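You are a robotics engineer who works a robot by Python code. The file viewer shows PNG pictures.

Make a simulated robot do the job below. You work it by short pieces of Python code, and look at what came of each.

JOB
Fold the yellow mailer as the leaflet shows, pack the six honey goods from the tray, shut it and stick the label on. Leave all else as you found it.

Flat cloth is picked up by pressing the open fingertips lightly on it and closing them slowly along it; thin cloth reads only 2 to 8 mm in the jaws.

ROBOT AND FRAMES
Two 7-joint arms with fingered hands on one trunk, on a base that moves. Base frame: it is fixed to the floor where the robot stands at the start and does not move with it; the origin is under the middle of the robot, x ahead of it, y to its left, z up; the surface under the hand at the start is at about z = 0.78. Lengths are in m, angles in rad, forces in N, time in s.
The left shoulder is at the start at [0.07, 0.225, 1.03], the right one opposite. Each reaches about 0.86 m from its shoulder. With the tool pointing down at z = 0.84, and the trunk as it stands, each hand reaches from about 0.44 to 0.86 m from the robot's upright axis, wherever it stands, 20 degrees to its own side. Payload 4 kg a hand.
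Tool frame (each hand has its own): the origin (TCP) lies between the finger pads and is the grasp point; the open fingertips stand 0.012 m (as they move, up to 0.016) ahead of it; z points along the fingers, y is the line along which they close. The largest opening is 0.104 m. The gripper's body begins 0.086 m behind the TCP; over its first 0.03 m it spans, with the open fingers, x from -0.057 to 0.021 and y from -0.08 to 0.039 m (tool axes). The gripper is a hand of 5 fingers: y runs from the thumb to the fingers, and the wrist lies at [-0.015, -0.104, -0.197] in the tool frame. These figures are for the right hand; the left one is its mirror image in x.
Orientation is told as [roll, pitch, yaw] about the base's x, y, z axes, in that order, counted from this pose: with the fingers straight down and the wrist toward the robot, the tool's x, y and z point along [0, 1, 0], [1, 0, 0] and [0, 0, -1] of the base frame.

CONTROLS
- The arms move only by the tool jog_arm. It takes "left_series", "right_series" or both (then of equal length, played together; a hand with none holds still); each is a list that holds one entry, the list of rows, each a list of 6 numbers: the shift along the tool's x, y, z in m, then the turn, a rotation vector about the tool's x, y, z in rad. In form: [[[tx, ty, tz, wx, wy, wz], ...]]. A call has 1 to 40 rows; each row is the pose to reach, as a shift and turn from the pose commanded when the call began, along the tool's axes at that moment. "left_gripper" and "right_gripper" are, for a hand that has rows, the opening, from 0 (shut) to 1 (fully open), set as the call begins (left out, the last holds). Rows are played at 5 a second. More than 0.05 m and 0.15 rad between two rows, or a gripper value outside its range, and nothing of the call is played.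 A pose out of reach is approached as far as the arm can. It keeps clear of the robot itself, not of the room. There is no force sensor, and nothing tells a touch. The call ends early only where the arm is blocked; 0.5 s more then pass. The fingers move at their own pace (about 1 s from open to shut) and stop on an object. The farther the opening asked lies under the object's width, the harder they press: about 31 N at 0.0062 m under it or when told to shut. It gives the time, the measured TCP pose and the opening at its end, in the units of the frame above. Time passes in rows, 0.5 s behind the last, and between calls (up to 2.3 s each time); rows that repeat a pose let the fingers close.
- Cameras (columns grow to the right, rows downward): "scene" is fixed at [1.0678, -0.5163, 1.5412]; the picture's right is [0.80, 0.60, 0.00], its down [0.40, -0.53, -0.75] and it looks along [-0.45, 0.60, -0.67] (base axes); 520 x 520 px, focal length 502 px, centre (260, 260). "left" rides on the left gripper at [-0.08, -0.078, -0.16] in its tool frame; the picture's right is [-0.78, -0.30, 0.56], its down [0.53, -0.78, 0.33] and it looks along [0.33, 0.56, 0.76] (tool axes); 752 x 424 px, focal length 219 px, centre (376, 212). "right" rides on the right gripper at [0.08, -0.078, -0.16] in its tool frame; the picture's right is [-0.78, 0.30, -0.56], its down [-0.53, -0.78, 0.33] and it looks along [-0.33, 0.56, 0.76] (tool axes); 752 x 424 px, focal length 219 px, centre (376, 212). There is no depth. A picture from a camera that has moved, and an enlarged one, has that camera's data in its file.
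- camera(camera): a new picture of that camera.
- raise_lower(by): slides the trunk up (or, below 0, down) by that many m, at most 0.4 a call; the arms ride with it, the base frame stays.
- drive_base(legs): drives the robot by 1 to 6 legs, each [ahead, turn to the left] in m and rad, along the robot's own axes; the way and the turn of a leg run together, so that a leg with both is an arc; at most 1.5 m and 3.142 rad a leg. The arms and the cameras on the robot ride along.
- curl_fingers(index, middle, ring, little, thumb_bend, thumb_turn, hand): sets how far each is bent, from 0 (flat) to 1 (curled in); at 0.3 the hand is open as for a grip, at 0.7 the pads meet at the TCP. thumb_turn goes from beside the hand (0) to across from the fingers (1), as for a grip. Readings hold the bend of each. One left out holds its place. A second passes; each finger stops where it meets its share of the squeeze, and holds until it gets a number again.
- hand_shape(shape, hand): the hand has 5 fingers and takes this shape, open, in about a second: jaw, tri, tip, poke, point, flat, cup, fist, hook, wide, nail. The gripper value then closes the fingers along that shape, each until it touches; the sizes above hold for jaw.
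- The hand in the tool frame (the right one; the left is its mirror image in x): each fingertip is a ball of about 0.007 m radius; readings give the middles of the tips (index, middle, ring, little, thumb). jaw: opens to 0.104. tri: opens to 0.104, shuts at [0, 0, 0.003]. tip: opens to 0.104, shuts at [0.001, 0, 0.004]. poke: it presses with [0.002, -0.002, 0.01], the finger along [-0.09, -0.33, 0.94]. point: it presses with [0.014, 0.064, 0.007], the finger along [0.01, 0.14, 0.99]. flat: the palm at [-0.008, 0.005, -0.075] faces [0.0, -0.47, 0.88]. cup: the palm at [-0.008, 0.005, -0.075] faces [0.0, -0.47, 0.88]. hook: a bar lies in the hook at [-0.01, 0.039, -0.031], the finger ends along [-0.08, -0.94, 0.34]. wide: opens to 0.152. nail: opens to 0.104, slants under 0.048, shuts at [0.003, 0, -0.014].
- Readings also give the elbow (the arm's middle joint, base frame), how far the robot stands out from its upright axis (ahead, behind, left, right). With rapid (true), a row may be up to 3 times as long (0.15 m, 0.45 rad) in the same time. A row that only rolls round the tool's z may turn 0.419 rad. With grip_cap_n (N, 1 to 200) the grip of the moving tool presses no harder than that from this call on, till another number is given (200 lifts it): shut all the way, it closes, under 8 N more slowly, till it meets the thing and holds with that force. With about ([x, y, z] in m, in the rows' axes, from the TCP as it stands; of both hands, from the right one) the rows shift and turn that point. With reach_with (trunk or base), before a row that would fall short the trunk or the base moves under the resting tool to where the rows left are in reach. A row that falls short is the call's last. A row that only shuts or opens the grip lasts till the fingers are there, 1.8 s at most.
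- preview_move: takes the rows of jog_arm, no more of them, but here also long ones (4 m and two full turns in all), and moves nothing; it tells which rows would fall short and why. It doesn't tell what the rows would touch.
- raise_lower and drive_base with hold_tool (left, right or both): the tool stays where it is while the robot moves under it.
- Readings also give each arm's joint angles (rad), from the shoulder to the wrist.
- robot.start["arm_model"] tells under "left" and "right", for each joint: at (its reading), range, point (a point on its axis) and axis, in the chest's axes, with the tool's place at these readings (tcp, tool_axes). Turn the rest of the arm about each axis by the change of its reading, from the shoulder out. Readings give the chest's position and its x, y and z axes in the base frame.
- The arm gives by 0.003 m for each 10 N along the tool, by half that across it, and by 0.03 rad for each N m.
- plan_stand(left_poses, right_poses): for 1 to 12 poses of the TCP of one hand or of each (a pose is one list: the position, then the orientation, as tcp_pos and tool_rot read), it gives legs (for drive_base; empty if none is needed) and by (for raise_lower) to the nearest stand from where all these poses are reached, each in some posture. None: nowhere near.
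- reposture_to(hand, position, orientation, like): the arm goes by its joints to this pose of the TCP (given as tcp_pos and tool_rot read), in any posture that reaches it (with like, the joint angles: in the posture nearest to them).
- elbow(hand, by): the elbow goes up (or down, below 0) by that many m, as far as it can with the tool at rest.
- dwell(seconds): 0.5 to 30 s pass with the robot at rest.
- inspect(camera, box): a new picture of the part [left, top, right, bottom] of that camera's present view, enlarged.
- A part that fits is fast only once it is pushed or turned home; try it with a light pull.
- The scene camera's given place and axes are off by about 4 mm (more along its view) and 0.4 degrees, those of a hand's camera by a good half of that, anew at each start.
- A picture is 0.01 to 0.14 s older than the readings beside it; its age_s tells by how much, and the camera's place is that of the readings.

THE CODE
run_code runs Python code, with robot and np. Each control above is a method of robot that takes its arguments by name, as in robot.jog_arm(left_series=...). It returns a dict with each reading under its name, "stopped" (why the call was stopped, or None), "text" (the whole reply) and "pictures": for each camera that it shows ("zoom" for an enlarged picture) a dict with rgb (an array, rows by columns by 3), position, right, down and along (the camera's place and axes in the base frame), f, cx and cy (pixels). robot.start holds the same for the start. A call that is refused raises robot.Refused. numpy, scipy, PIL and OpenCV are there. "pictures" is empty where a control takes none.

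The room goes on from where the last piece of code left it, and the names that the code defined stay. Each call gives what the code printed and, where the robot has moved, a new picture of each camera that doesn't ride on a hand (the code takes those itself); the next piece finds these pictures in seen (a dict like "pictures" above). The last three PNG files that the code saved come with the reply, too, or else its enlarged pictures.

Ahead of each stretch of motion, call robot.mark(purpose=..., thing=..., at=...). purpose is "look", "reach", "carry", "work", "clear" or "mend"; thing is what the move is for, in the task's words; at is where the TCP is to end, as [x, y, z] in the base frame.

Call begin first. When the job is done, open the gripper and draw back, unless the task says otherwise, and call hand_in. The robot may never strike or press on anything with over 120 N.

Request:
begin()

```text
The code runs in /workdir/runs/start0.
t: 0.0
left_tcp_pos: [0.3795, 0.4315, 0.978]
left_tool_rot: [0.0, 0.0, 0.001]
left_finger_gap: 0.1037
left_shape: jaw
left_bend: [0.3, 0.3, 0.3, 0.3, 0.3, 0.97]
left_fingertips: [[-0.0058, 0.0577, 0.0028], [0.0112, 0.0588, 0.0048], [0.0284, 0.0598, -0.0005], [0.0428, 0.0576, -0.0196], [-0.0004, -0.0593, 0.0015]]
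left_joint angles: [0.08, 1.257, 0.719, 2.171, 1.422, -1.826, 0.391]
left_elbow: [0.09, 0.5428, 0.9426]
right_tcp_pos: [0.5075, 0.0463, 1.0018]
right_tool_rot: [0.001, 0.0, 0.0]
right_finger_gap: 0.1036
right_shape: jaw
right_bend: [0.3, 0.3, 0.3, 0.3, 0.3, 0.97]
right_fingertips: [[0.0058, 0.058, 0.0031], [-0.0109, 0.0585, 0.0036], [-0.0286, 0.0589, 0.0], [-0.0436, 0.0575, -0.0191], [0.0005, -0.0592, 0.002]]
right_joint angles: [1.848, 0.195, -1.351, 1.702, -1.915, 1.752, -1.707]
right_elbow: [0.3844, -0.2704, 1.1252]
trunk travel left (down, up): [-0.525, 0.415]
robot x, y, heading: [0.0036, 0.0013, -0.002]
stands out: [0.583, 0.27, 0.615, 0.33]
chest position: [0.0004, -0.0, 1.0307]
chest axes: [[1.0, 0.0, -0.0001], [0.0, 1.0, -0.0002], [0.0001, 0.0002, 1.0]]
at 0 s; pictures: scene
```

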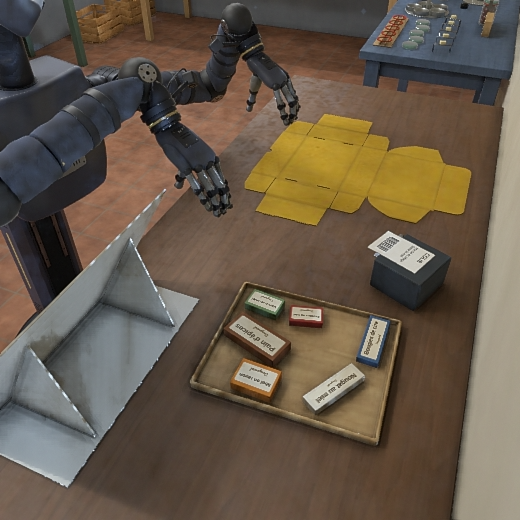

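```python
from PIL import Image
import json
print(robot.start.keys())
print(robot.start['text'])
print(json.dumps(robot.start['arm_model'],default=str))
def save(p,name):
    Image.fromarray(p['rgb']).save(name)
L=robot.camera(camera='left'); R=robot.camera(camera='right')
for n,r in (('left',L),('right',R)):
    p=r['pictures'][n]
    print({k:v for k,v in p.items() if k!='rgb'})
    Image.fromarray(p['rgb']).resize((1504,848),Image.LANCZOS).save(n+'.png')
```

```text
dict_keys(['stopped', 'text', 't', 'left_tcp_pos', 'left_tool_rot', 'left_finger_gap', 'left_shape', 'left_bend', 'left_fingertips', 'left_joint angles', 'left_elbow', 'right_tcp_pos', 'right_tool_rot', 'right_finger_gap', 'right_shape', 'right_bend', 'right_fingertips', 'right_joint angles', 'right_elbow', 'trunk travel left (down, up)', 'robot x, y, heading', 'stands out', 'chest position', 'chest axes', 'pictures', 'arm_model'])
t: 0.0
left_tcp_pos: [0.3795, 0.4315, 0.978]
left_tool_rot: [0.0, 0.0, 0.001]
left_finger_gap: 0.1037
left_shape: jaw
left_bend: [0.3, 0.3, 0.3, 0.3, 0.3, 0.97]
left_fingertips: [[-0.0058, 0.0577, 0.0028], [0.0112, 0.0588, 0.0048], [0.0284, 0.0598, -0.0005], [0.0428, 0.0576, -0.0196], [-0.0004, -0.0593, 0.0015]]
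left_joint angles: [0.08, 1.257, 0.719, 2.171, 1.422, -1.826, 0.391]
left_elbow: [0.09, 0.5428, 0.9426]
right_tcp_pos: [0.5075, 0.0463, 1.0018]
right_tool_rot: [0.001, 0.0, 0.0]
right_finger_gap: 0.1036
right_shape: jaw
right_bend: [0.3, 0.3, 0.3, 0.3, 0.3, 0.97]
right_fingertips: [[0.0058, 0.058, 0.0031], [-0.0109, 0.0585, 0.0036], [-0.0286, 0.0589, 0.0], [-0.0436, 0.0575, -0.0191], [0.0005, -0.0592, 0.002]]
right_joint angles: [1.848, 0.195, -1.351, 1.702, -1.915, 1.752, -1.707]
right_elbow: [0.3844, -0.2704, 1.1252]
trunk travel left (down, up): [-0.525, 0.415]
robot x, y, heading: [0.0036, 0.0013, -0.002]
stands out: [0.583, 0.27, 0.615, 0.33]
chest position: [0.0004, -0.0, 1.0307]
chest axes: [[1.0, 0.0, -0.0001], [0.0, 1.0, -0.0002], [0.0001, 0.0002, 1.0]]
{"left": {"at": [0.08098, 1.25716, 0.71995, 2.17049, 1.42227, -1.82579, 0.39113], "range": [[-1.15192, 2.96706], [-0.40143, 2.56563], [-2.56563, 2.56563], [0.03491, 2.51327], [-2.86234, 2.86234], [-2.00713, 2.00713], [-3.00197, 3.00197]], "point": [[0.0699, 0.1548, 0.0001], [0.0699, 0.2248, 0.0001], [0.0723, 0.319, -0.0303], [0.0921, 0.5428, -0.0876], [0.1562, 0.5242, -0.0115], [0.2748, 0.4464, 0.1444], [0.3079, 0.4464, 0.1005]], "axis": [[0.0, -1.0, -0.0002], [0.9967, 0.0, 0.081], [-0.025, -0.9513, 0.3073], [0.7151, -0.2318, -0.6594], [-0.5626, 0.3691, -0.7398], [-0.3044, -0.9244, -0.2297], [-0.6019, -0.0002, 0.7986]], "slides": [false, false, false, false, false, false, false], "tcp": [0.3792, 0.4314, -0.0528], "tool_axes": [[0.0, 1.0, 0.0002], [1.0, 0.0, 0.0001], [0.0001, 0.0002, -1.0]]}, "right": {"at": [1.849, 0.196, -1.35088, 1.70187, -1.91445, 1.75214, -1.70728], "range": [[-1.15192, 2.96706], [-0.40143, 2.56563], [-2.56563, 2.56563], [0.03491, 2.51327], [-2.86234, 2.86234], [-2.00713, 2.00713], [-3.00197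, 3.00197]], "point": [[0.0699, -0.1552, 0.0], [0.0699, -0.2252, 0.0], [0.1632, -0.2445, 0.0267], [0.3835, -0.2703, 0.0942], [0.4024, -0.175, 0.1225], [0.4021, 0.0304, 0.1699], [0.4352, 0.0304, 0.1259]], "axis": [[0.0, -1.0, -0.0002], [0.2748, 0.0002, -0.9615], [0.9431, -0.1947, 0.2695], [-0.309, -0.2141, 0.9267], [-0.0015, 0.9744, 0.2246], [-0.7914, 0.1362, -0.596], [0.6016, 0.0001, -0.7988]], "slides": [false, false, false, false, false, false, false], "tcp": [0.5065, 0.0454, -0.0274], "tool_axes": [[0.0001, 1.0, 0.0001], [1.0, -0.0001, -0.0003], [-0.0003, 0.0001, -1.0]]}}
{'position': array([0.3021, 0.3517, 1.1373]), 'right': array([-0.2956, -0.7763, -0.5567]), 'down': array([-0.7773,  0.5342, -0.3322]), 'along': array([ 0.5554,  0.3345, -0.7614]), 'f': 219.1, 'cx': 376.0, 'cy': 212.0, 'age_s': 0.021}
{'position': array([0.4287, 0.1269, 1.1617]), 'right': array([ 0.295 , -0.7765,  0.5568]), 'down': array([-0.7766, -0.5343, -0.3337]), 'along': array([ 0.5565, -0.334 , -0.7607]), 'f': 219.1, 'cx': 376.0, 'cy': 212.0, 'age_s': 0.034}
at 0 s; pictures: left.png, right.png
```

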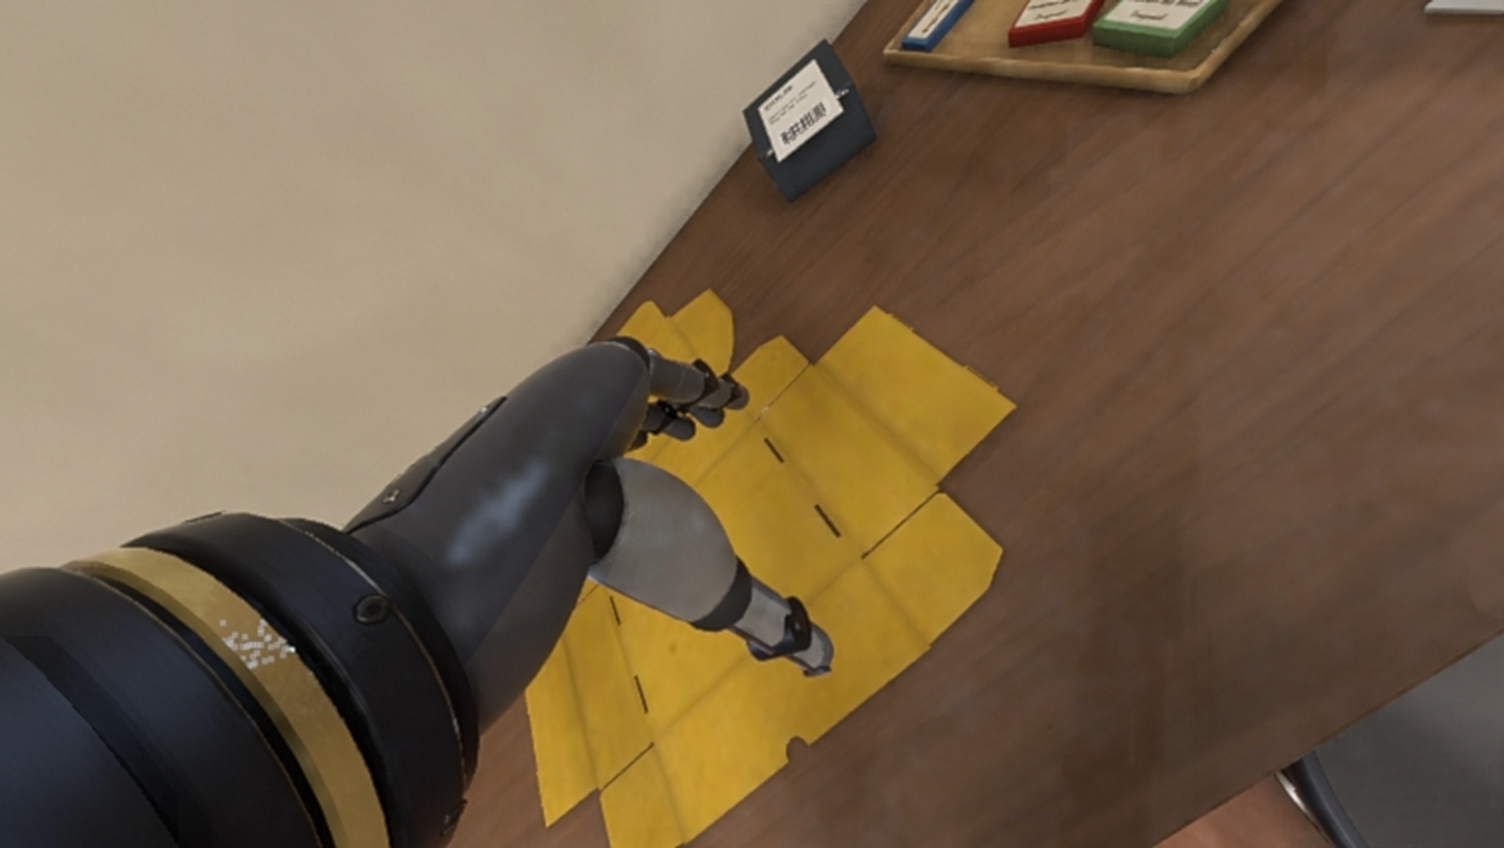

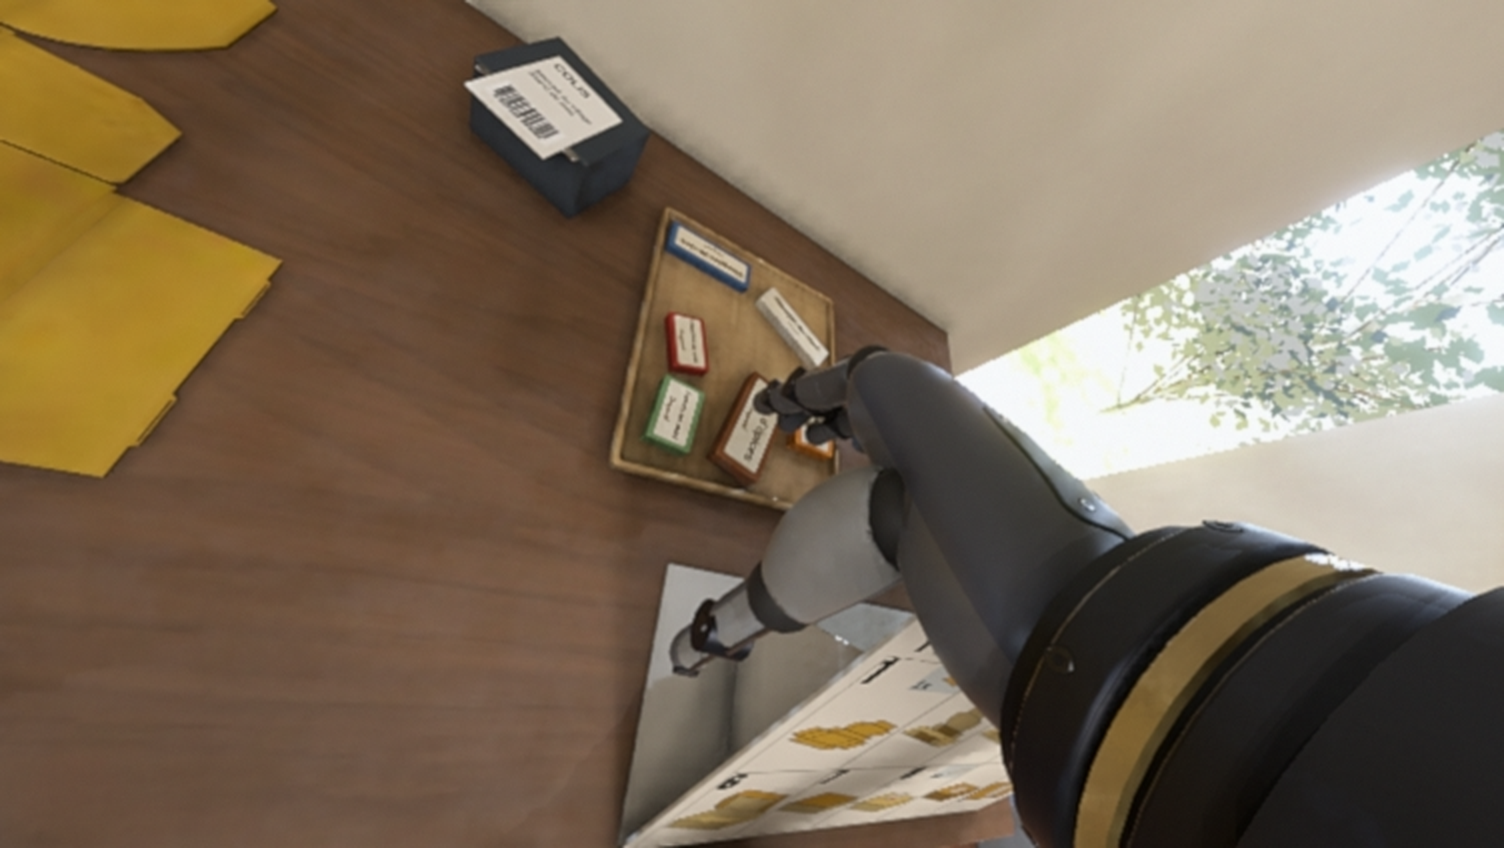

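```python
def zoom(cam,box,name=None):
    r=robot.inspect(camera=cam,box=box)
    p=r['pictures']['zoom']
    if name: save(p,name)
    return p
zs=zoom('scene',[235,95,485,245],'a.png')
print({k:(v if k!='rgb' else v.shape) for k,v in zs.items()})
zt=zoom('scene',[180,265,420,455],'b.png')
zl=zoom('right',[300,290,520,424],'c.png')
print({k:(v if k!='rgb' else v.shape) for k,v in zl.items()})
```

```text
{'position': array([ 1.0678, -0.5163,  1.5412]), 'right': array([0.8021, 0.5972, 0.    ]), 'down': array([ 0.3974, -0.5337, -0.7465]), 'along': array([-0.4458,  0.5988, -0.6654]), 'f': 1044.3, 'cx': 52.0, 'cy': 447.2, 'age_s': 0.101, 'rgb': (520, 520, 3)}
{'position': array([0.4287, 0.1269, 1.1617]), 'right': array([ 0.295 , -0.7765,  0.5568]), 'down': array([-0.7766, -0.5343, -0.3337]), 'along': array([ 0.5565, -0.334 , -0.7607]), 'f': 693.3, 'cx': 268.4, 'cy': -246.8, 'age_s': 0.034, 'rgb': (424, 752, 3)}
at 0 s; pictures: a.png, b.png, c.png
```

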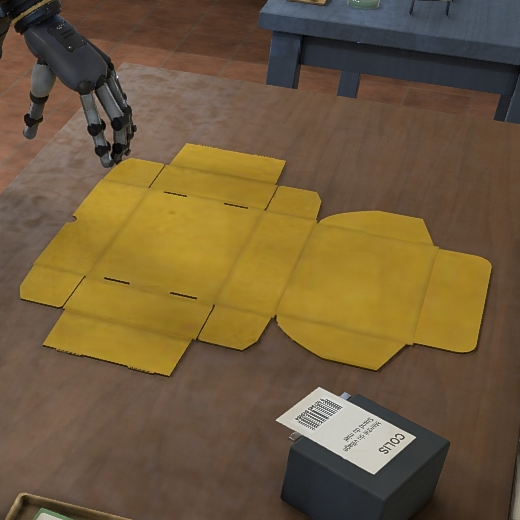

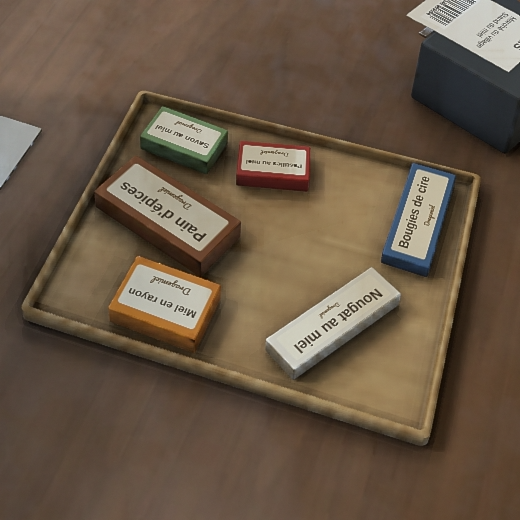

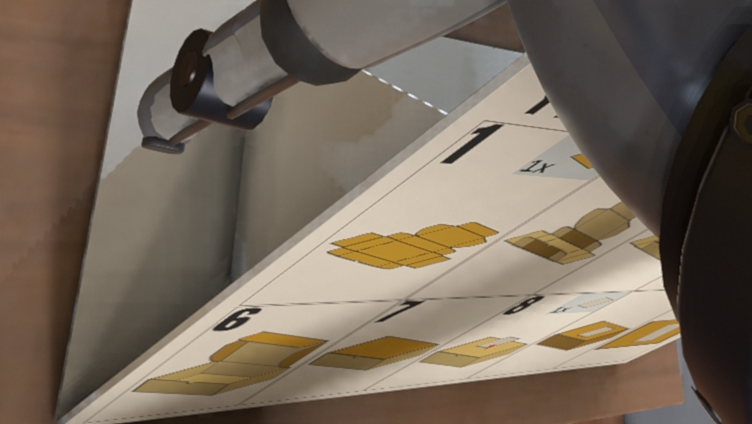

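```python
import cv2
from scipy.spatial.transform import Rotation as Rot
from PIL import ImageDraw
np.set_printoptions(precision=4,suppress=True,linewidth=160)
def ray(p,u,v):
    d=p['along']+p['right']*(u-p['cx'])/p['f']+p['down']*(v-p['cy'])/p['f']
    return np.array(p['position']),d/np.linalg.norm(d)
def onz(p,u,v,z):
    o,d=ray(p,u,v); return o+d*(z-o[2])/d[2]
def proj(p,P):
    q=np.asarray(P,float)-p['position']
    zz=q@p['along']
    return np.stack([p['cx']+p['f']*(q@p['right'])/zz,p['cy']+p['f']*(q@p['down'])/zz],-1)
def tri(obs):
    A=np.zeros((3,3));b=np.zeros(3)
    rs=[ray(*o) for o in obs]
    for o,d in rs:
        M=np.eye(3)-np.outer(d,d);A+=M;b+=M@o
    X=np.linalg.solve(A,b)
    return X,[float(np.linalg.norm(np.cross(X-o,d))) for o,d in rs]
def ortho(p,x0,x1,y0,y1,z,res=0.001,grid=0.05,name=None):
    # picture: up=+x, left=+y
    xs=np.arange(x1,x0,-res); ys=np.arange(y1,y0,-res)
    X,Y=np.meshgrid(xs,ys,indexing='ij')
    P=np.stack([X,Y,np.full_like(X,z)],-1)
    uv=proj(p,P).astype(np.float32)
    im=cv2.remap(p['rgb'],uv[...,0]-0.5,uv[...,1]-0.5,cv2.INTER_CUBIC)
    I=Image.fromarray(im)
    if grid:
        d=ImageDraw.Draw(I,'RGBA')
        for x in np.arange(np.ceil(x0/grid)*grid,x1,grid):
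            r=(x1-x)/res; d.line([(0,r),(I.width,r)],fill=(0,255,255,70)); d.text((2,r),'%.2f'%x,fill=(255,255,255,255))
        for y in np.arange(np.ceil(y0/grid)*grid,y1,grid):
            c=(y1-y)/res; d.line([(c,0),(c,I.height)],fill=(0,255,255,70)); d.text((c,2),'%.2f'%y,fill=(255,255,255,255))
    if name: I.save(name)
    return I
S0=robot.start['pictures']['scene']
ortho(S0,0.2,1.05,-0.6,0.9,0.78,0.001,0.1,'a.png')
ortho(zs,0.3,0.95,0.1,0.7,0.78,0.0006,0.05,'b.png')
L0=L['pictures']['left'];R0=R['pictures']['right']
ortho(L0,0.3,0.95,0.1,0.7,0.78,0.0006,0.05,'c.png')
```

```text
at 0 s; pictures: a.png, b.png, c.png
```

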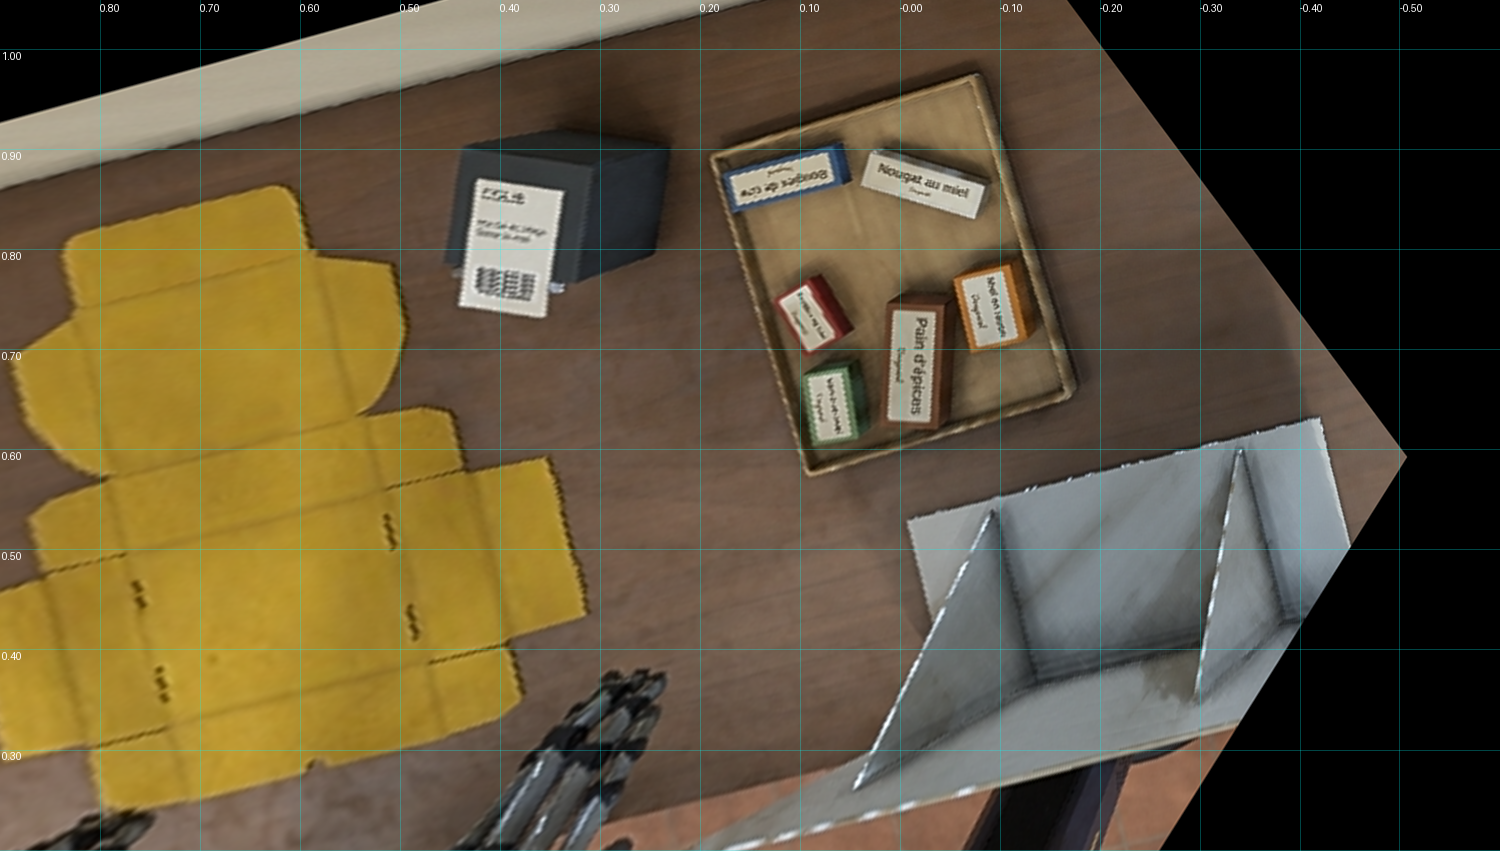

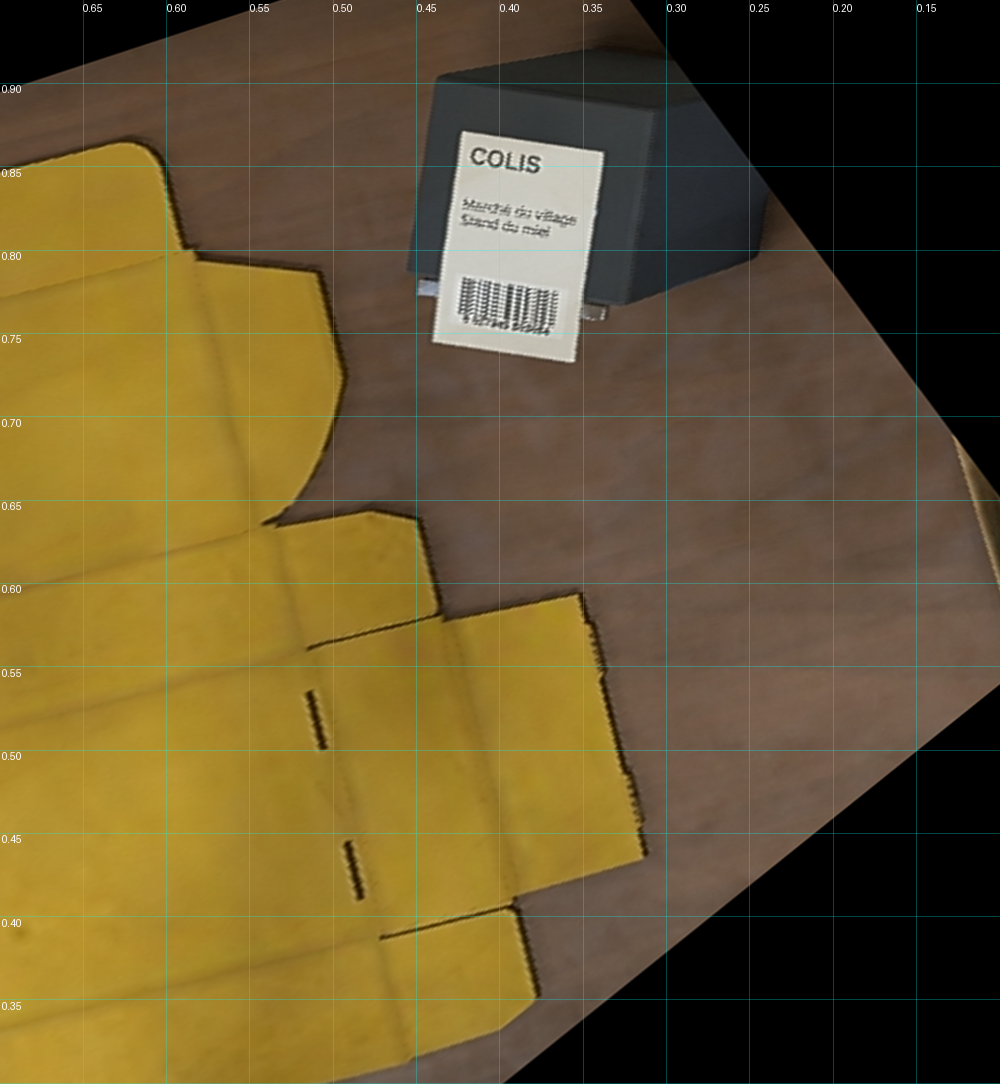

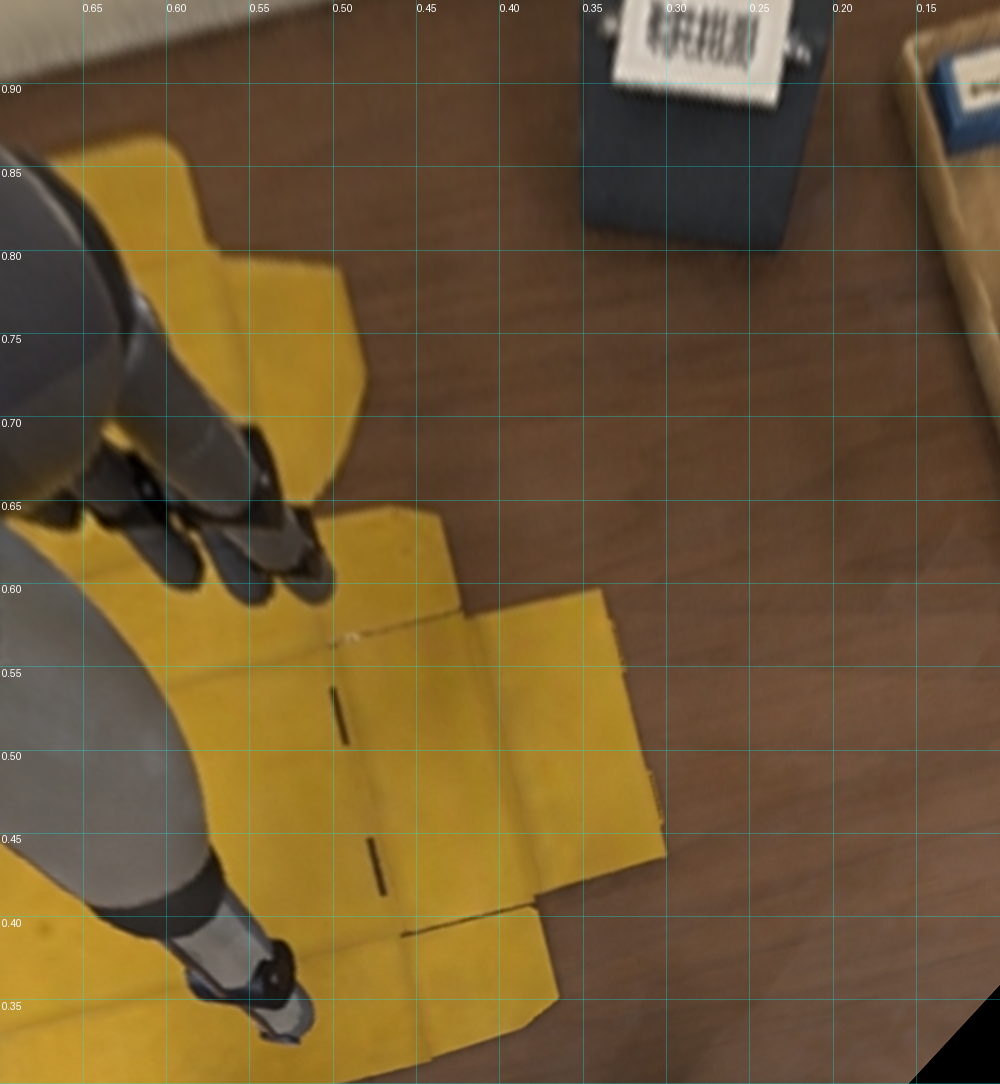

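```python
print(onz(R0,311,423,0.78),onz(R0,333,282,0.78))
# leaflet top corner : ray from scene, and edge direction from right cam
o,d=ray(S0,166,189)
for z in (0.95,1.0,1.05,1.1):
    P=o+d*(z-o[2])/d[2]; print(z,P,proj(R0,P))
print('table edge',onz(L0,1160/2,846/2,0.78),onz(L0,1500/2,634/2,0.78))
print('table corner',onz(S0,296,77,0.78),onz(S0,503,108,0.78))
ortho(L0,-0.1,0.95,-0.1,1.1,0.78,0.001,0.1,'a.png')
zoom('scene',[0,0,260,260],'b.png')
zoom('scene',[0,170,260,430],'c.png')
```

```text
[ 0.3433 -0.0623  0.78  ] [ 0.5266 -0.0108  0.78  ]
0.95 [0.3791 0.0777 0.95  ] [238.1875 410.0107]
1.0 [0.4374 0.0274 1.    ] [362.0575 348.5691]
1.05 [ 0.4956 -0.0228  1.05  ] [469.8766 295.0891]
1.1 [ 0.5538 -0.073   1.1   ] [564.5747 248.1172]
table edge [0.1975 0.3799 0.78  ] [0.2407 0.2114 0.78  ]
table corner [0.036  1.1019 0.78  ] [0.7596 1.3016 0.78  ]
at 0 s; pictures: a.png, b.png, c.png
```

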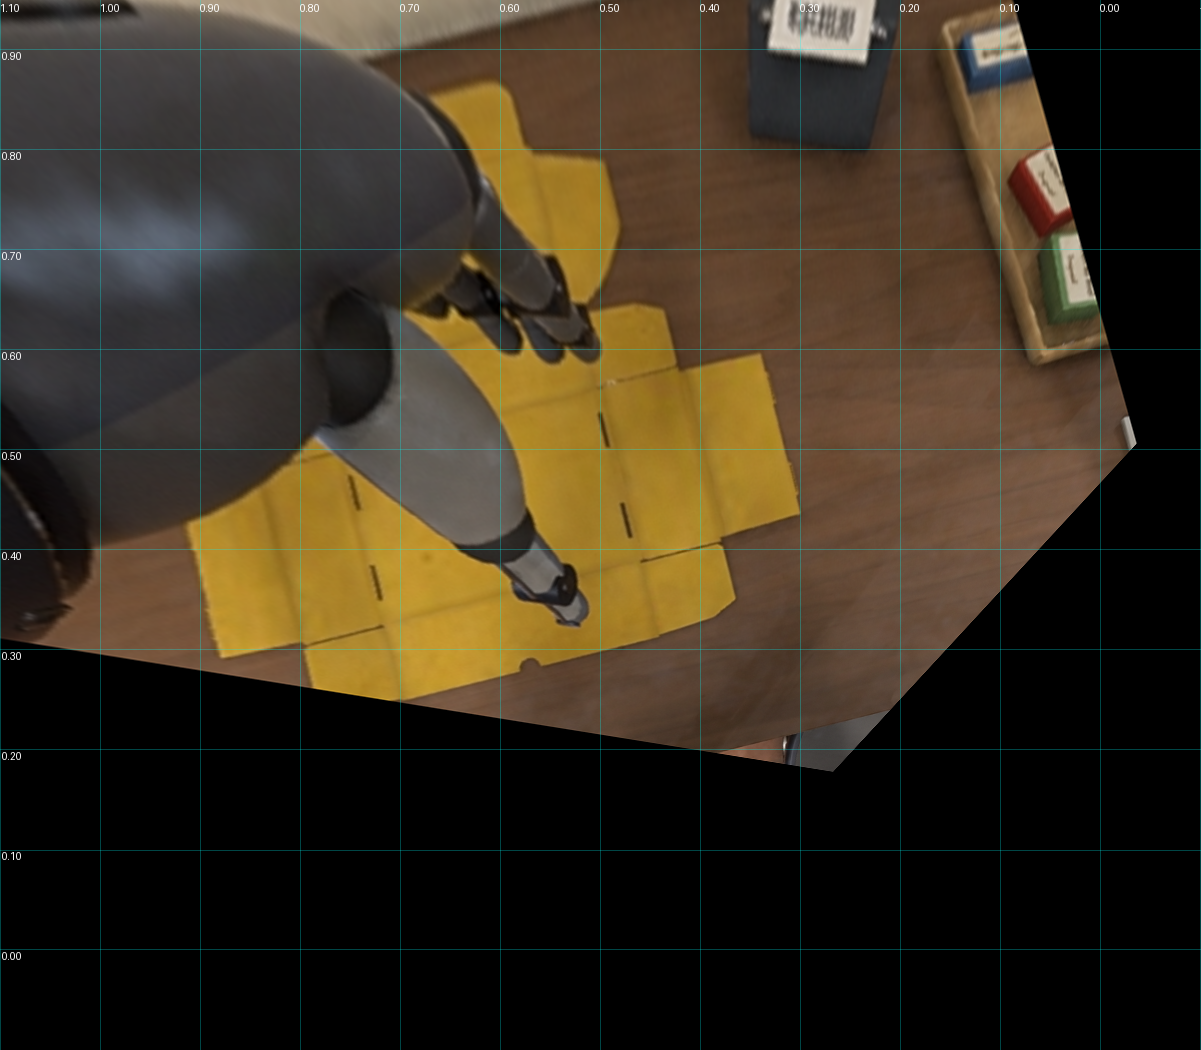

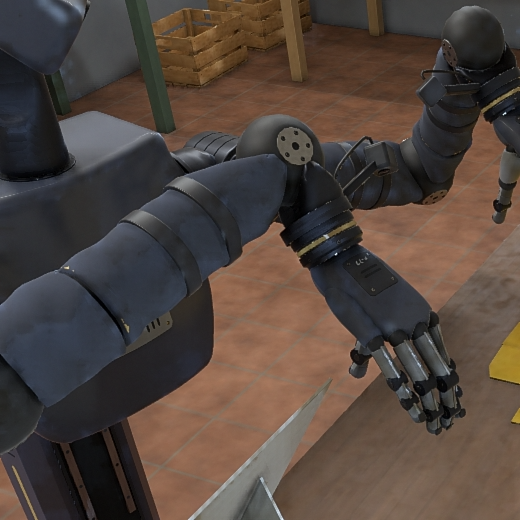

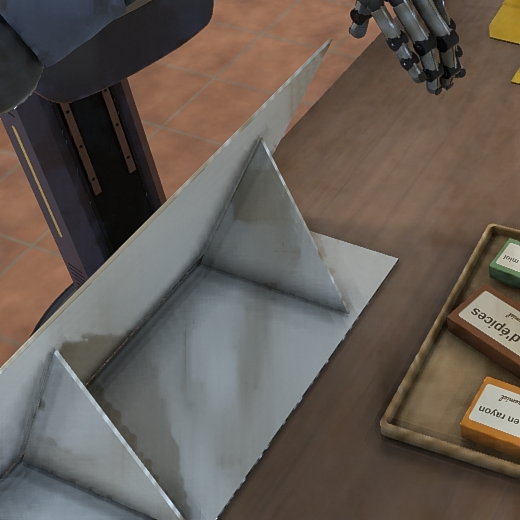

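```python
RD=np.array([[0,1,0],[1,0,0],[0,0,-1.]]).T
def rpy2R(r): return Rot.from_euler('xyz',r).as_matrix()@RD
def R2rpy(R): return Rot.from_matrix(R@RD.T).as_euler('xyz')
def rx(a): return Rot.from_euler('x',a,degrees=True).as_matrix()
def ry(a): return Rot.from_euler('y',a,degrees=True).as_matrix()
def rz(a): return Rot.from_euler('z',a,degrees=True).as_matrix()
ST=dict(robot.start)
CMD={h:(np.array(ST[h+'_tcp_pos']),rpy2R(ST[h+'_tool_rot'])) for h in('left','right')}
def meas(h): return np.array(ST[h+'_tcp_pos']),rpy2R(ST[h+'_tool_rot'])
def upd(r):
    for k,v in r.items():
        if k not in('pictures',): ST[k]=v
    return r
def sync(*hs):
    for h in hs or('left','right'): CMD[h]=meas(h)
CAMT={}
for h,p in(('left',L0),('right',R0)):
    P,Rm=meas(h)
    CAMT[h]=dict(position=Rm.T@(p['position']-P),right=Rm.T@p['right'],down=Rm.T@p['down'],along=Rm.T@p['along'])
def camat(h,P,Rm):
    c=CAMT[h]; return dict(position=P+Rm@c['position'],right=Rm@c['right'],down=Rm@c['down'],along=Rm@c['along'],f=219.1,cx=376.,cy=212.)
maskR=np.zeros((424,752),np.uint8)
cv2.fillPoly(maskR,[np.array([(375,195),(430,172),(480,185),(565,262),(650,272),(752,295),(752,424),(505,424),(495,355),(450,300),(400,320),(340,342),(332,315),(370,280),(400,235)],np.int32)],1)
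MASK={'right':maskR,'left':maskR[:,::-1].copy()}
def visible(h,P,Rm,pts):
    c=camat(h,P,Rm); pts=np.asarray(pts); uv=proj(c,pts); ok=((pts-c['position'])@c['along']>0.02)&(uv[:,0]>3)&(uv[:,0]<749)&(uv[:,1]>3)&(uv[:,1]<421)
    u=np.clip(uv[:,0],0,751).astype(int);v=np.clip(uv[:,1],0,423).astype(int)
    return ok&(MASK[h][v,u]==0)
AM=robot.start['arm_model']
def fk(h,q,full=False):
    m=AM[h]; Rr=np.eye(3); t=np.zeros(3); pts=[];axs=[]
    for i in range(7):
        a=np.array(m['axis'][i]);a=a/np.linalg.norm(a);p=np.array(m['point'][i])
        pts.append(Rr@p+t);axs.append(Rr@a)
        Ri=Rot.from_rotvec(a*(q[i]-m['at'][i])).as_matrix()
        t=t+Rr@(p-Ri@p); Rr=Rr@Ri
    P=Rr@np.array(m['tcp'])+t; Rm=Rr@np.array(m['tool_axes']).T
    return (P,Rm,np.array(pts),np.array(axs)) if full else (P,Rm)
def chest(): return np.array(ST['chest position']),np.array(ST['chest axes']).T
def ik(h,P,Rm,q0,ch=None,it=60):
    cp,cR=ch or chest(); P=cR.T@(P-cp);Rm=cR.T@Rm
    q=np.array(q0,float); rg=np.array(AM[h]['range'])
    for k in range(it):
        p,r,pts,axs=fk(h,q,True)
        e=np.r_[P-p,0.3*Rot.from_matrix(Rm@r.T).as_rotvec()]
        if np.linalg.norm(e)<2e-4: break
        J=np.r_[np.cross(axs,p-pts).T,0.3*axs.T]
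        W=np.ones(7)
        for _ in range(2):
            Jw=J*W; dq=W*(Jw.T@np.linalg.solve(Jw@Jw.T+1e-4*np.eye(6),e))
            W=np.where(((q<rg[:,0]+0.05)&(dq<0))|((q>rg[:,1]-0.05)&(dq>0)),0.,W)
        dq*=min(1,0.3/max(1e-9,np.abs(dq).max())); q=np.clip(q+dq,rg[:,0]+0.03,rg[:,1]-0.03)
    return q,np.linalg.norm(e)
def rows_from(h,poses):
    P0,Rm0=CMD[h]
    return [[float(v) for v in np.r_[Rm0.T@(P-P0),Rot.from_matrix(Rm0.T@Rm).as_rotvec()]] for P,Rm in poses]
def preview(h,poses):
    return robot.preview_move(**{h+'_series':[rows_from(h,poses)]})['text']
a=np.array([0.343,-0.062,0.78]);up=np.array([0.147,0.04,0.265]);ac=np.array([0.104,-0.417,0])
G=np.array([a+up*i+ac*j for i in np.linspace(0,1,6) for j in np.linspace(0,1.05,8)])
nrm=np.cross(up,ac);nrm/=np.linalg.norm(nrm); nrm*=np.sign(nrm[2])
res=[]
for x in(0.3,0.35,0.4):
  for y in(-0.1,-0.05,0,0.05):
    for z in(1.05,1.1,1.15):
      for yaw in(0,-20,-40,-60):
        for pit in(0,-15,-30,-45):
            Rm=rz(yaw)@ry(pit)@RD;P=np.array([x,y,z])
            v=visible('right',P,Rm,G).mean()
            if v>0.99:
                c=camat('right',P,Rm)['position'];d=c-G;cs=((d@nrm)/np.linalg.norm(d,axis=1)).min()
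                res.append((np.linalg.norm(P-CMD['right'][0])+0.2*np.linalg.norm(Rot.from_matrix(Rm@RD.T).as_rotvec())-0.5*cs,x,y,z,yaw,pit,cs))
res.sort()
for r in res[:12]:
    _,x,y,z,yaw,pit,cs=r
    q,e=ik('right',np.array([x,y,z]),rz(yaw)@ry(pit)@RD,ST['right_joint angles'])
    print(np.round(r,2),q,round(e,4))
```

```text
[  0.25   0.3   -0.1    1.15 -40.   -15.     0.39] [ 2.8772  0.361  -1.6568  2.0457 -1.0453  1.9766 -1.0283] 0.0
[  0.26   0.3   -0.1    1.1  -40.   -30.     0.37] [ 2.8808  0.2052 -1.66    2.2581 -1.1218  1.9581 -0.7666] 0.0
[  0.27   0.3   -0.05   1.15 -40.   -30.     0.36] [ 2.9371  0.1065 -1.6685  2.0142 -1.1309  1.9762 -0.9313] 0.0082
[  0.27   0.3   -0.1    1.15 -40.   -30.     0.39] [ 2.9371  0.2629 -1.6809  2.1514 -1.1589  1.9771 -0.9513] 0.0109
[  0.29   0.35  -0.05   1.05 -60.     0.     0.22] [ 2.4515  0.2138 -1.6577  1.923  -1.0348  1.9771 -0.5391] 0.0
[  0.29   0.35   0.     1.1  -60.     0.     0.22] [ 2.62    0.0547 -1.7325  1.6655 -0.929   1.9675 -0.7026] 0.0
[  0.3    0.35  -0.05   1.1  -60.     0.     0.25] [ 2.6229  0.206  -1.7375  1.8036 -0.9553  1.9731 -0.7131] 0.0002
[  0.3    0.4   -0.05   1.1  -60.   -15.     0.18] [ 2.6703  0.0382 -1.9073  1.7156 -1.1149  1.9764 -0.8313] 0.0
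[  0.3    0.4    0.     1.05 -60.   -30.     0.12] [ 2.6621 -0.2864 -1.9866  1.6564 -1.1332  1.9771 -0.71  ] 0.0
[  0.3    0.35  -0.05   1.05 -60.   -15.     0.21] [ 2.6076  0.0421 -1.7967  1.9238 -1.0392  1.9771 -0.5569] 0.0
[  0.3    0.35   0.     1.1  -60.   -15.     0.21] [ 2.7802 -0.1089 -1.866   1.6627 -0.9382  1.9656 -0.7716] 0.0
[  0.3    0.3    0.     1.05 -60.     0.     0.25] [ 2.4889  0.0511 -1.5683  1.8764 -0.9041  1.9741 -0.3903] 0.0
at 0 s; pictures: none, as the robot has not moved
```

```python
from scipy.spatial.transform import Slerp
from scipy.interpolate import PchipInterpolator
def path(start,wps,step=0.03,astep=0.12,n=None,smooth=True):
    ps=[start]+list(wps)
    d=[max(np.linalg.norm(ps[i+1][0]-ps[i][0])/step,Rot.from_matrix(ps[i][1].T@ps[i+1][1]).magnitude()/astep,1e-3) for i in range(len(ps)-1)]
    s=np.r_[0,np.cumsum(d)]
    n=n or int(np.ceil(s[-1]-1e-6))
    t=np.linspace(0,s[-1],n+1)[1:]
    Ps=np.array([p[0] for p in ps])
    PP=PchipInterpolator(s,Ps)(t) if smooth and len(ps)>2 else np.stack([np.interp(t,s,Ps[:,k]) for k in range(3)],1)
    RR=Slerp(s,Rot.from_matrix([p[1] for p in ps]))(np.clip(t,0,s[-1])).as_matrix()
    return list(zip(PP,RR))
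def show(hs=('left','right')):
    for h in hs:
        P,Rm=meas(h);c=CMD[h]
        print(h,'tcp',P,'rpy',np.degrees(ST[h+'_tool_rot']).round(1),'err mm',((P-c[0])*1000).round(1),'deg',np.degrees(Rot.from_matrix(Rm@c[1].T).as_rotvec()).round(1),'gap',ST[h+'_finger_gap'],'q',np.array(ST[h+'_joint angles']).round(2))
def play(left=None,right=None,lg=None,rg=None,quiet=False,**kw):
    n=max(len(left or []),len(right or []))
    tr={h:list(p)+[p[-1]]*(n-len(p)) for h,p in(('left',left),('right',right)) if p}
    r=None
    for i in range(0,n,40):
        args=dict(kw)
        for h in tr: args[h+'_series']=[rows_from(h,tr[h][i:i+40])]
        if lg is not None and 'left' in tr: args['left_gripper']=lg
        if rg is not None and 'right' in tr: args['right_gripper']=rg
        r=upd(robot.jog_arm(**args))
        for h in tr: CMD[h]=tr[h][i:i+40][-1]
        if r['stopped']:
            print('STOPPED',r['stopped']);print(r['text'][:600]);sync(*tr.keys());break
    if not quiet: show(tuple(tr.keys()))
    return r
def cam(n,name=None,k=2):
    p=robot.camera(camera=n)['pictures'][n]
    if name:
        I=Image.fromarray(p['rgb']);I.resize((I.width*k,I.height*k),Image.LANCZOS).save(name)
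    return p
def mark(purpose,thing,at): robot.mark(purpose=purpose,thing=thing,at=[float(v) for v in at])
tgt=(np.array([0.43,-0.26,1.12]),RD)
pp=path(CMD['right'],[(np.array([0.48,0.045,1.09]),RD),(np.array([0.45,-0.03,1.13]),RD),tgt],step=0.04)
print(len(pp),preview('right',pp))
print(visible('right',tgt[0]+[-0.33,0,0],RD,G).mean())
```

```text
11 every row is in reach
right fingertips at the last pose, as now bent (base frame): [[0.487, -0.255, 1.118], [0.488, -0.272, 1.117], [0.488, -0.289, 1.121], [0.486, -0.304, 1.14], [0.37, -0.261, 1.119]]
0.875
at 0 s; pictures: scene
```

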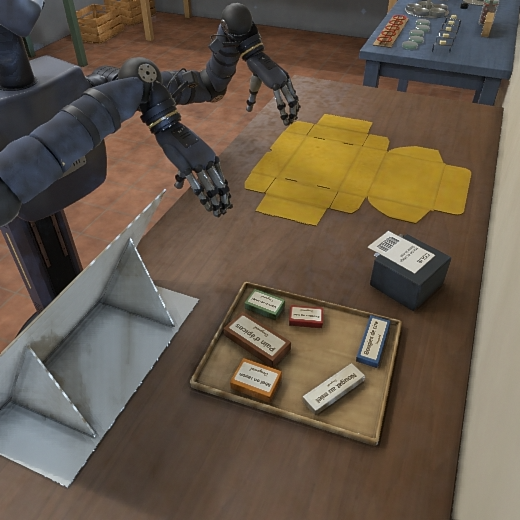

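```python
best=None
for pit in(0,-10,-20,-30):
    for y in(-0.2,-0.26,-0.32):
        print(pit,y,visible('right',np.array([0.43-0.35,y,1.12]),ry(pit)@RD,G).mean(),ik('right',np.array([0.43,y,1.12]),ry(pit)@RD,ST['right_joint angles']))
```

```text
0 -0.2 0.8333333333333334 (array([ 1.9981,  0.8512, -1.051 ,  1.9846, -1.5631,  1.9519, -2.0444]), np.float64(3.1670308154845655e-05))
0 -0.26 0.875 (array([ 1.9792,  1.0103, -1.0289,  1.9724, -1.5556,  1.9319, -2.2109]), np.float64(1.4990714611582856e-06))
0 -0.32 0.9166666666666666 (array([ 1.9607,  1.1489, -1.0139,  1.9246, -1.5582,  1.909 , -2.3928]), np.float64(0.00010792097271889855))
-10 -0.2 0.7916666666666666 (array([ 2.0047,  0.9137, -1.0467,  2.1268, -1.6624,  1.8712, -2.004 ]), np.float64(0.00011679380339172242))
-10 -0.26 0.8958333333333334 (array([ 1.9768,  1.0911, -1.0159,  2.1138, -1.6397,  1.8226, -2.1801]), np.float64(6.011590803625312e-06))
-10 -0.32 0.9583333333333334 (array([ 1.947 ,  1.2469, -0.9942,  2.0633, -1.621 ,  1.7697, -2.3702]), np.float64(9.7392600514029e-07))
-20 -0.2 0.7916666666666666 (array([ 2.0093,  0.977 , -1.0538,  2.2666, -1.7791,  1.7921, -1.9547]), np.float64(8.989959912796595e-07))
-20 -0.26 0.9166666666666666 (array([ 1.9707,  1.1779, -1.014 ,  2.2531, -1.741 ,  1.7052, -2.14  ]), np.float64(6.008912673745451e-05))
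-20 -0.32 0.9791666666666666 (array([ 1.9311,  1.3558, -0.99  ,  2.1989, -1.6985,  1.611 , -2.3393]), np.float64(4.667105458252954e-06))
-30 -0.2 0.8125 (array([ 2.0117,  1.0397, -1.0786,  2.4027, -1.9221,  1.7174, -1.8942]), np.float64(6.187699656371024e-06))
-30 -0.26 0.9375 (array([ 1.9601,  1.2703, -1.0283,  2.388 , -1.87  ,  1.5801, -2.086 ]), np.float64(0.00014391578877153075))
-30 -0.32 0.9791666666666666 (array([ 1.9147,  1.4746, -1.0083,  2.3287, -1.8031,  1.4324, -2.2931]), np.float64(0.00010259427771474828))
at 0 s; pictures: none, as the robot has not moved
```

```python
Rt=rz(-12)@ry(-20)@RD; Pt=np.array([0.45,-0.28,1.12])
print(visible('right',Pt-[0.35,0,0],Rt,G).mean())
pp=path(CMD['right'],[(np.array([0.48,0.045,1.09]),RD),(np.array([0.45,-0.03,1.13]),ry(-5)@RD),(Pt,Rt)],step=0.04)
t=preview('right',pp);print(t)
if t.startswith('every'):
    mark('look','leaflet',Pt-[0.35,0,0])
    play(right=pp)
    r=upd(robot.drive_base(legs=[[-0.35,0]]));print(r['text']);sync()
    R1=cam('right','a.png')
```

```text
1.0
every row is in reach
right fingertips at the last pose, as now bent (base frame): [[0.505, -0.286, 1.138], [0.502, -0.303, 1.137], [0.498, -0.319, 1.141], [0.486, -0.332, 1.158], [0.396, -0.269, 1.099]]
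right tcp [ 0.4498 -0.2807  1.1222] rpy [ -0.1 -19.8 -12. ] err mm [-0.2 -0.7  2.2] deg [-0.1  0.2 -0. ] gap 0.1039 q [ 2.25  1.16 -1.38  2.21 -1.81  1.72 -2.  ]
t: 5.2
left_tcp_pos: [0.0309, 0.4313, 0.9766]
left_tool_rot: [0.0, 0.003, -0.006]
left_finger_gap: 0.1037
left_shape: jaw
left_bend: [0.3, 0.3, 0.3, 0.3, 0.3, 0.97]
left_fingertips: [[-0.0058, 0.0577, 0.0028], [0.0112, 0.0588, 0.0048], [0.0284, 0.0598, -0.0005], [0.0428, 0.0576, -0.0196], [-0.0004, -0.0593, 0.0015]]
left_joint angles: [0.08, 1.255, 0.721, 2.171, 1.419, -1.826, 0.389]
left_elbow: [-0.261, 0.5424, 0.9414]
right_tcp_pos: [0.0982, -0.2836, 1.1207]
right_tool_rot: [0.0, -0.345, -0.213]
right_finger_gap: 0.1039
right_shape: jaw
right_bend: [0.3, 0.3, 0.3, 0.3, 0.3, 0.97]
right_fingertips: [[0.0058, 0.058, 0.0031], [-0.0109, 0.0585, 0.0036], [-0.0286, 0.0589, 0.0], [-0.0436, 0.0575, -0.0191], [0.0005, -0.0592, 0.002]]
right_joint angles: [2.25, 1.157, -1.382, 2.208, -1.812, 1.721, -1.993]
right_elbow: [-0.1686, -0.5183, 1.1275]
trunk travel left (down, up): [-0.526, 0.414]
robot x, y, heading: [-0.3526, -0.0013, -0.003]
stands out: [0.518, 0.27, 0.614, 0.588]
chest position: [-0.3489, -0.0012, 1.0291]
chest axes: [[1.0, -0.0031, -0.0018], [0.0031, 1.0, 0.0], [0.0018, 0.0, 1.0]]
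at 5 s; pictures: scene, a.png
```

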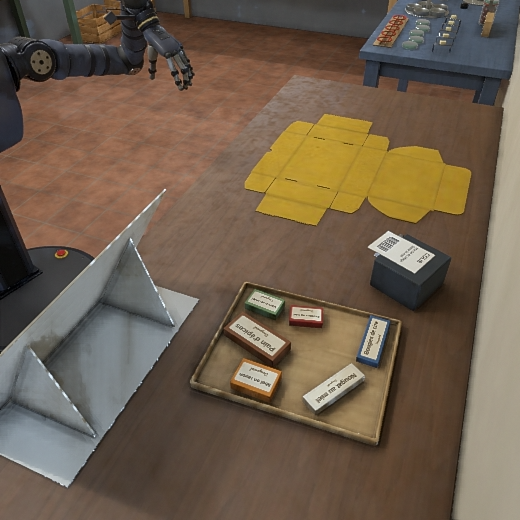

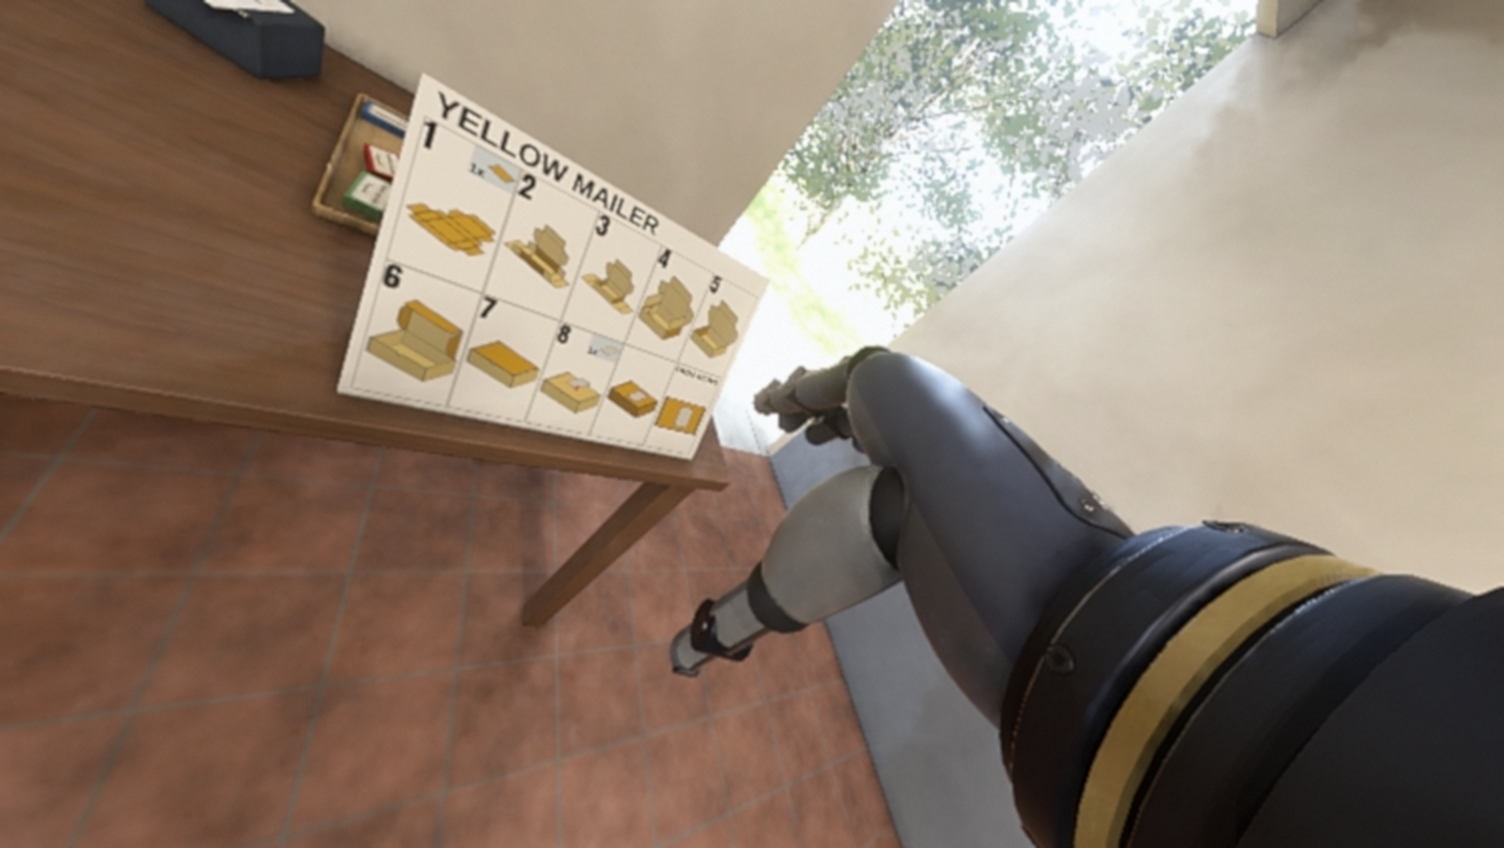

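```python
corn=np.array([[423,73],[768,280],[691,459],[337,392]])/2
W,H=2100,1400
Hm=cv2.getPerspectiveTransform(np.float32([[0,0],[W,0],[W,H],[0,H]]),np.float32(corn))
out=np.zeros((H,W,3),np.uint8)
gx,gy=np.meshgrid(np.arange(W),np.arange(H))
uv=cv2.perspectiveTransform(np.stack([gx,gy],-1).astype(np.float32),Hm)
for box in([165,30,290,100],[165,85,290,155],[165,140,290,212],[265,75,390,145],[265,120,390,190],[255,165,380,235]):
    z=zoom('right',box)
    k=z['f']/R1['f']
    u=(uv[...,0]-376)*k+z['cx'];v=(uv[...,1]-212)*k+z['cy']
    m=(u>2)&(u<749)&(v>2)&(v<421)
    im=cv2.remap(z['rgb'],(u-.5).astype(np.float32),(v-.5).astype(np.float32),cv2.INTER_CUBIC)
    out[m]=im[m]
Image.fromarray(out).save('leaflet.png')
Image.fromarray(out[150:800,400:]).save('a.png')
Image.fromarray(out[750:,:]).save('b.png')
```

```text
at 5 s; pictures: a.png
```

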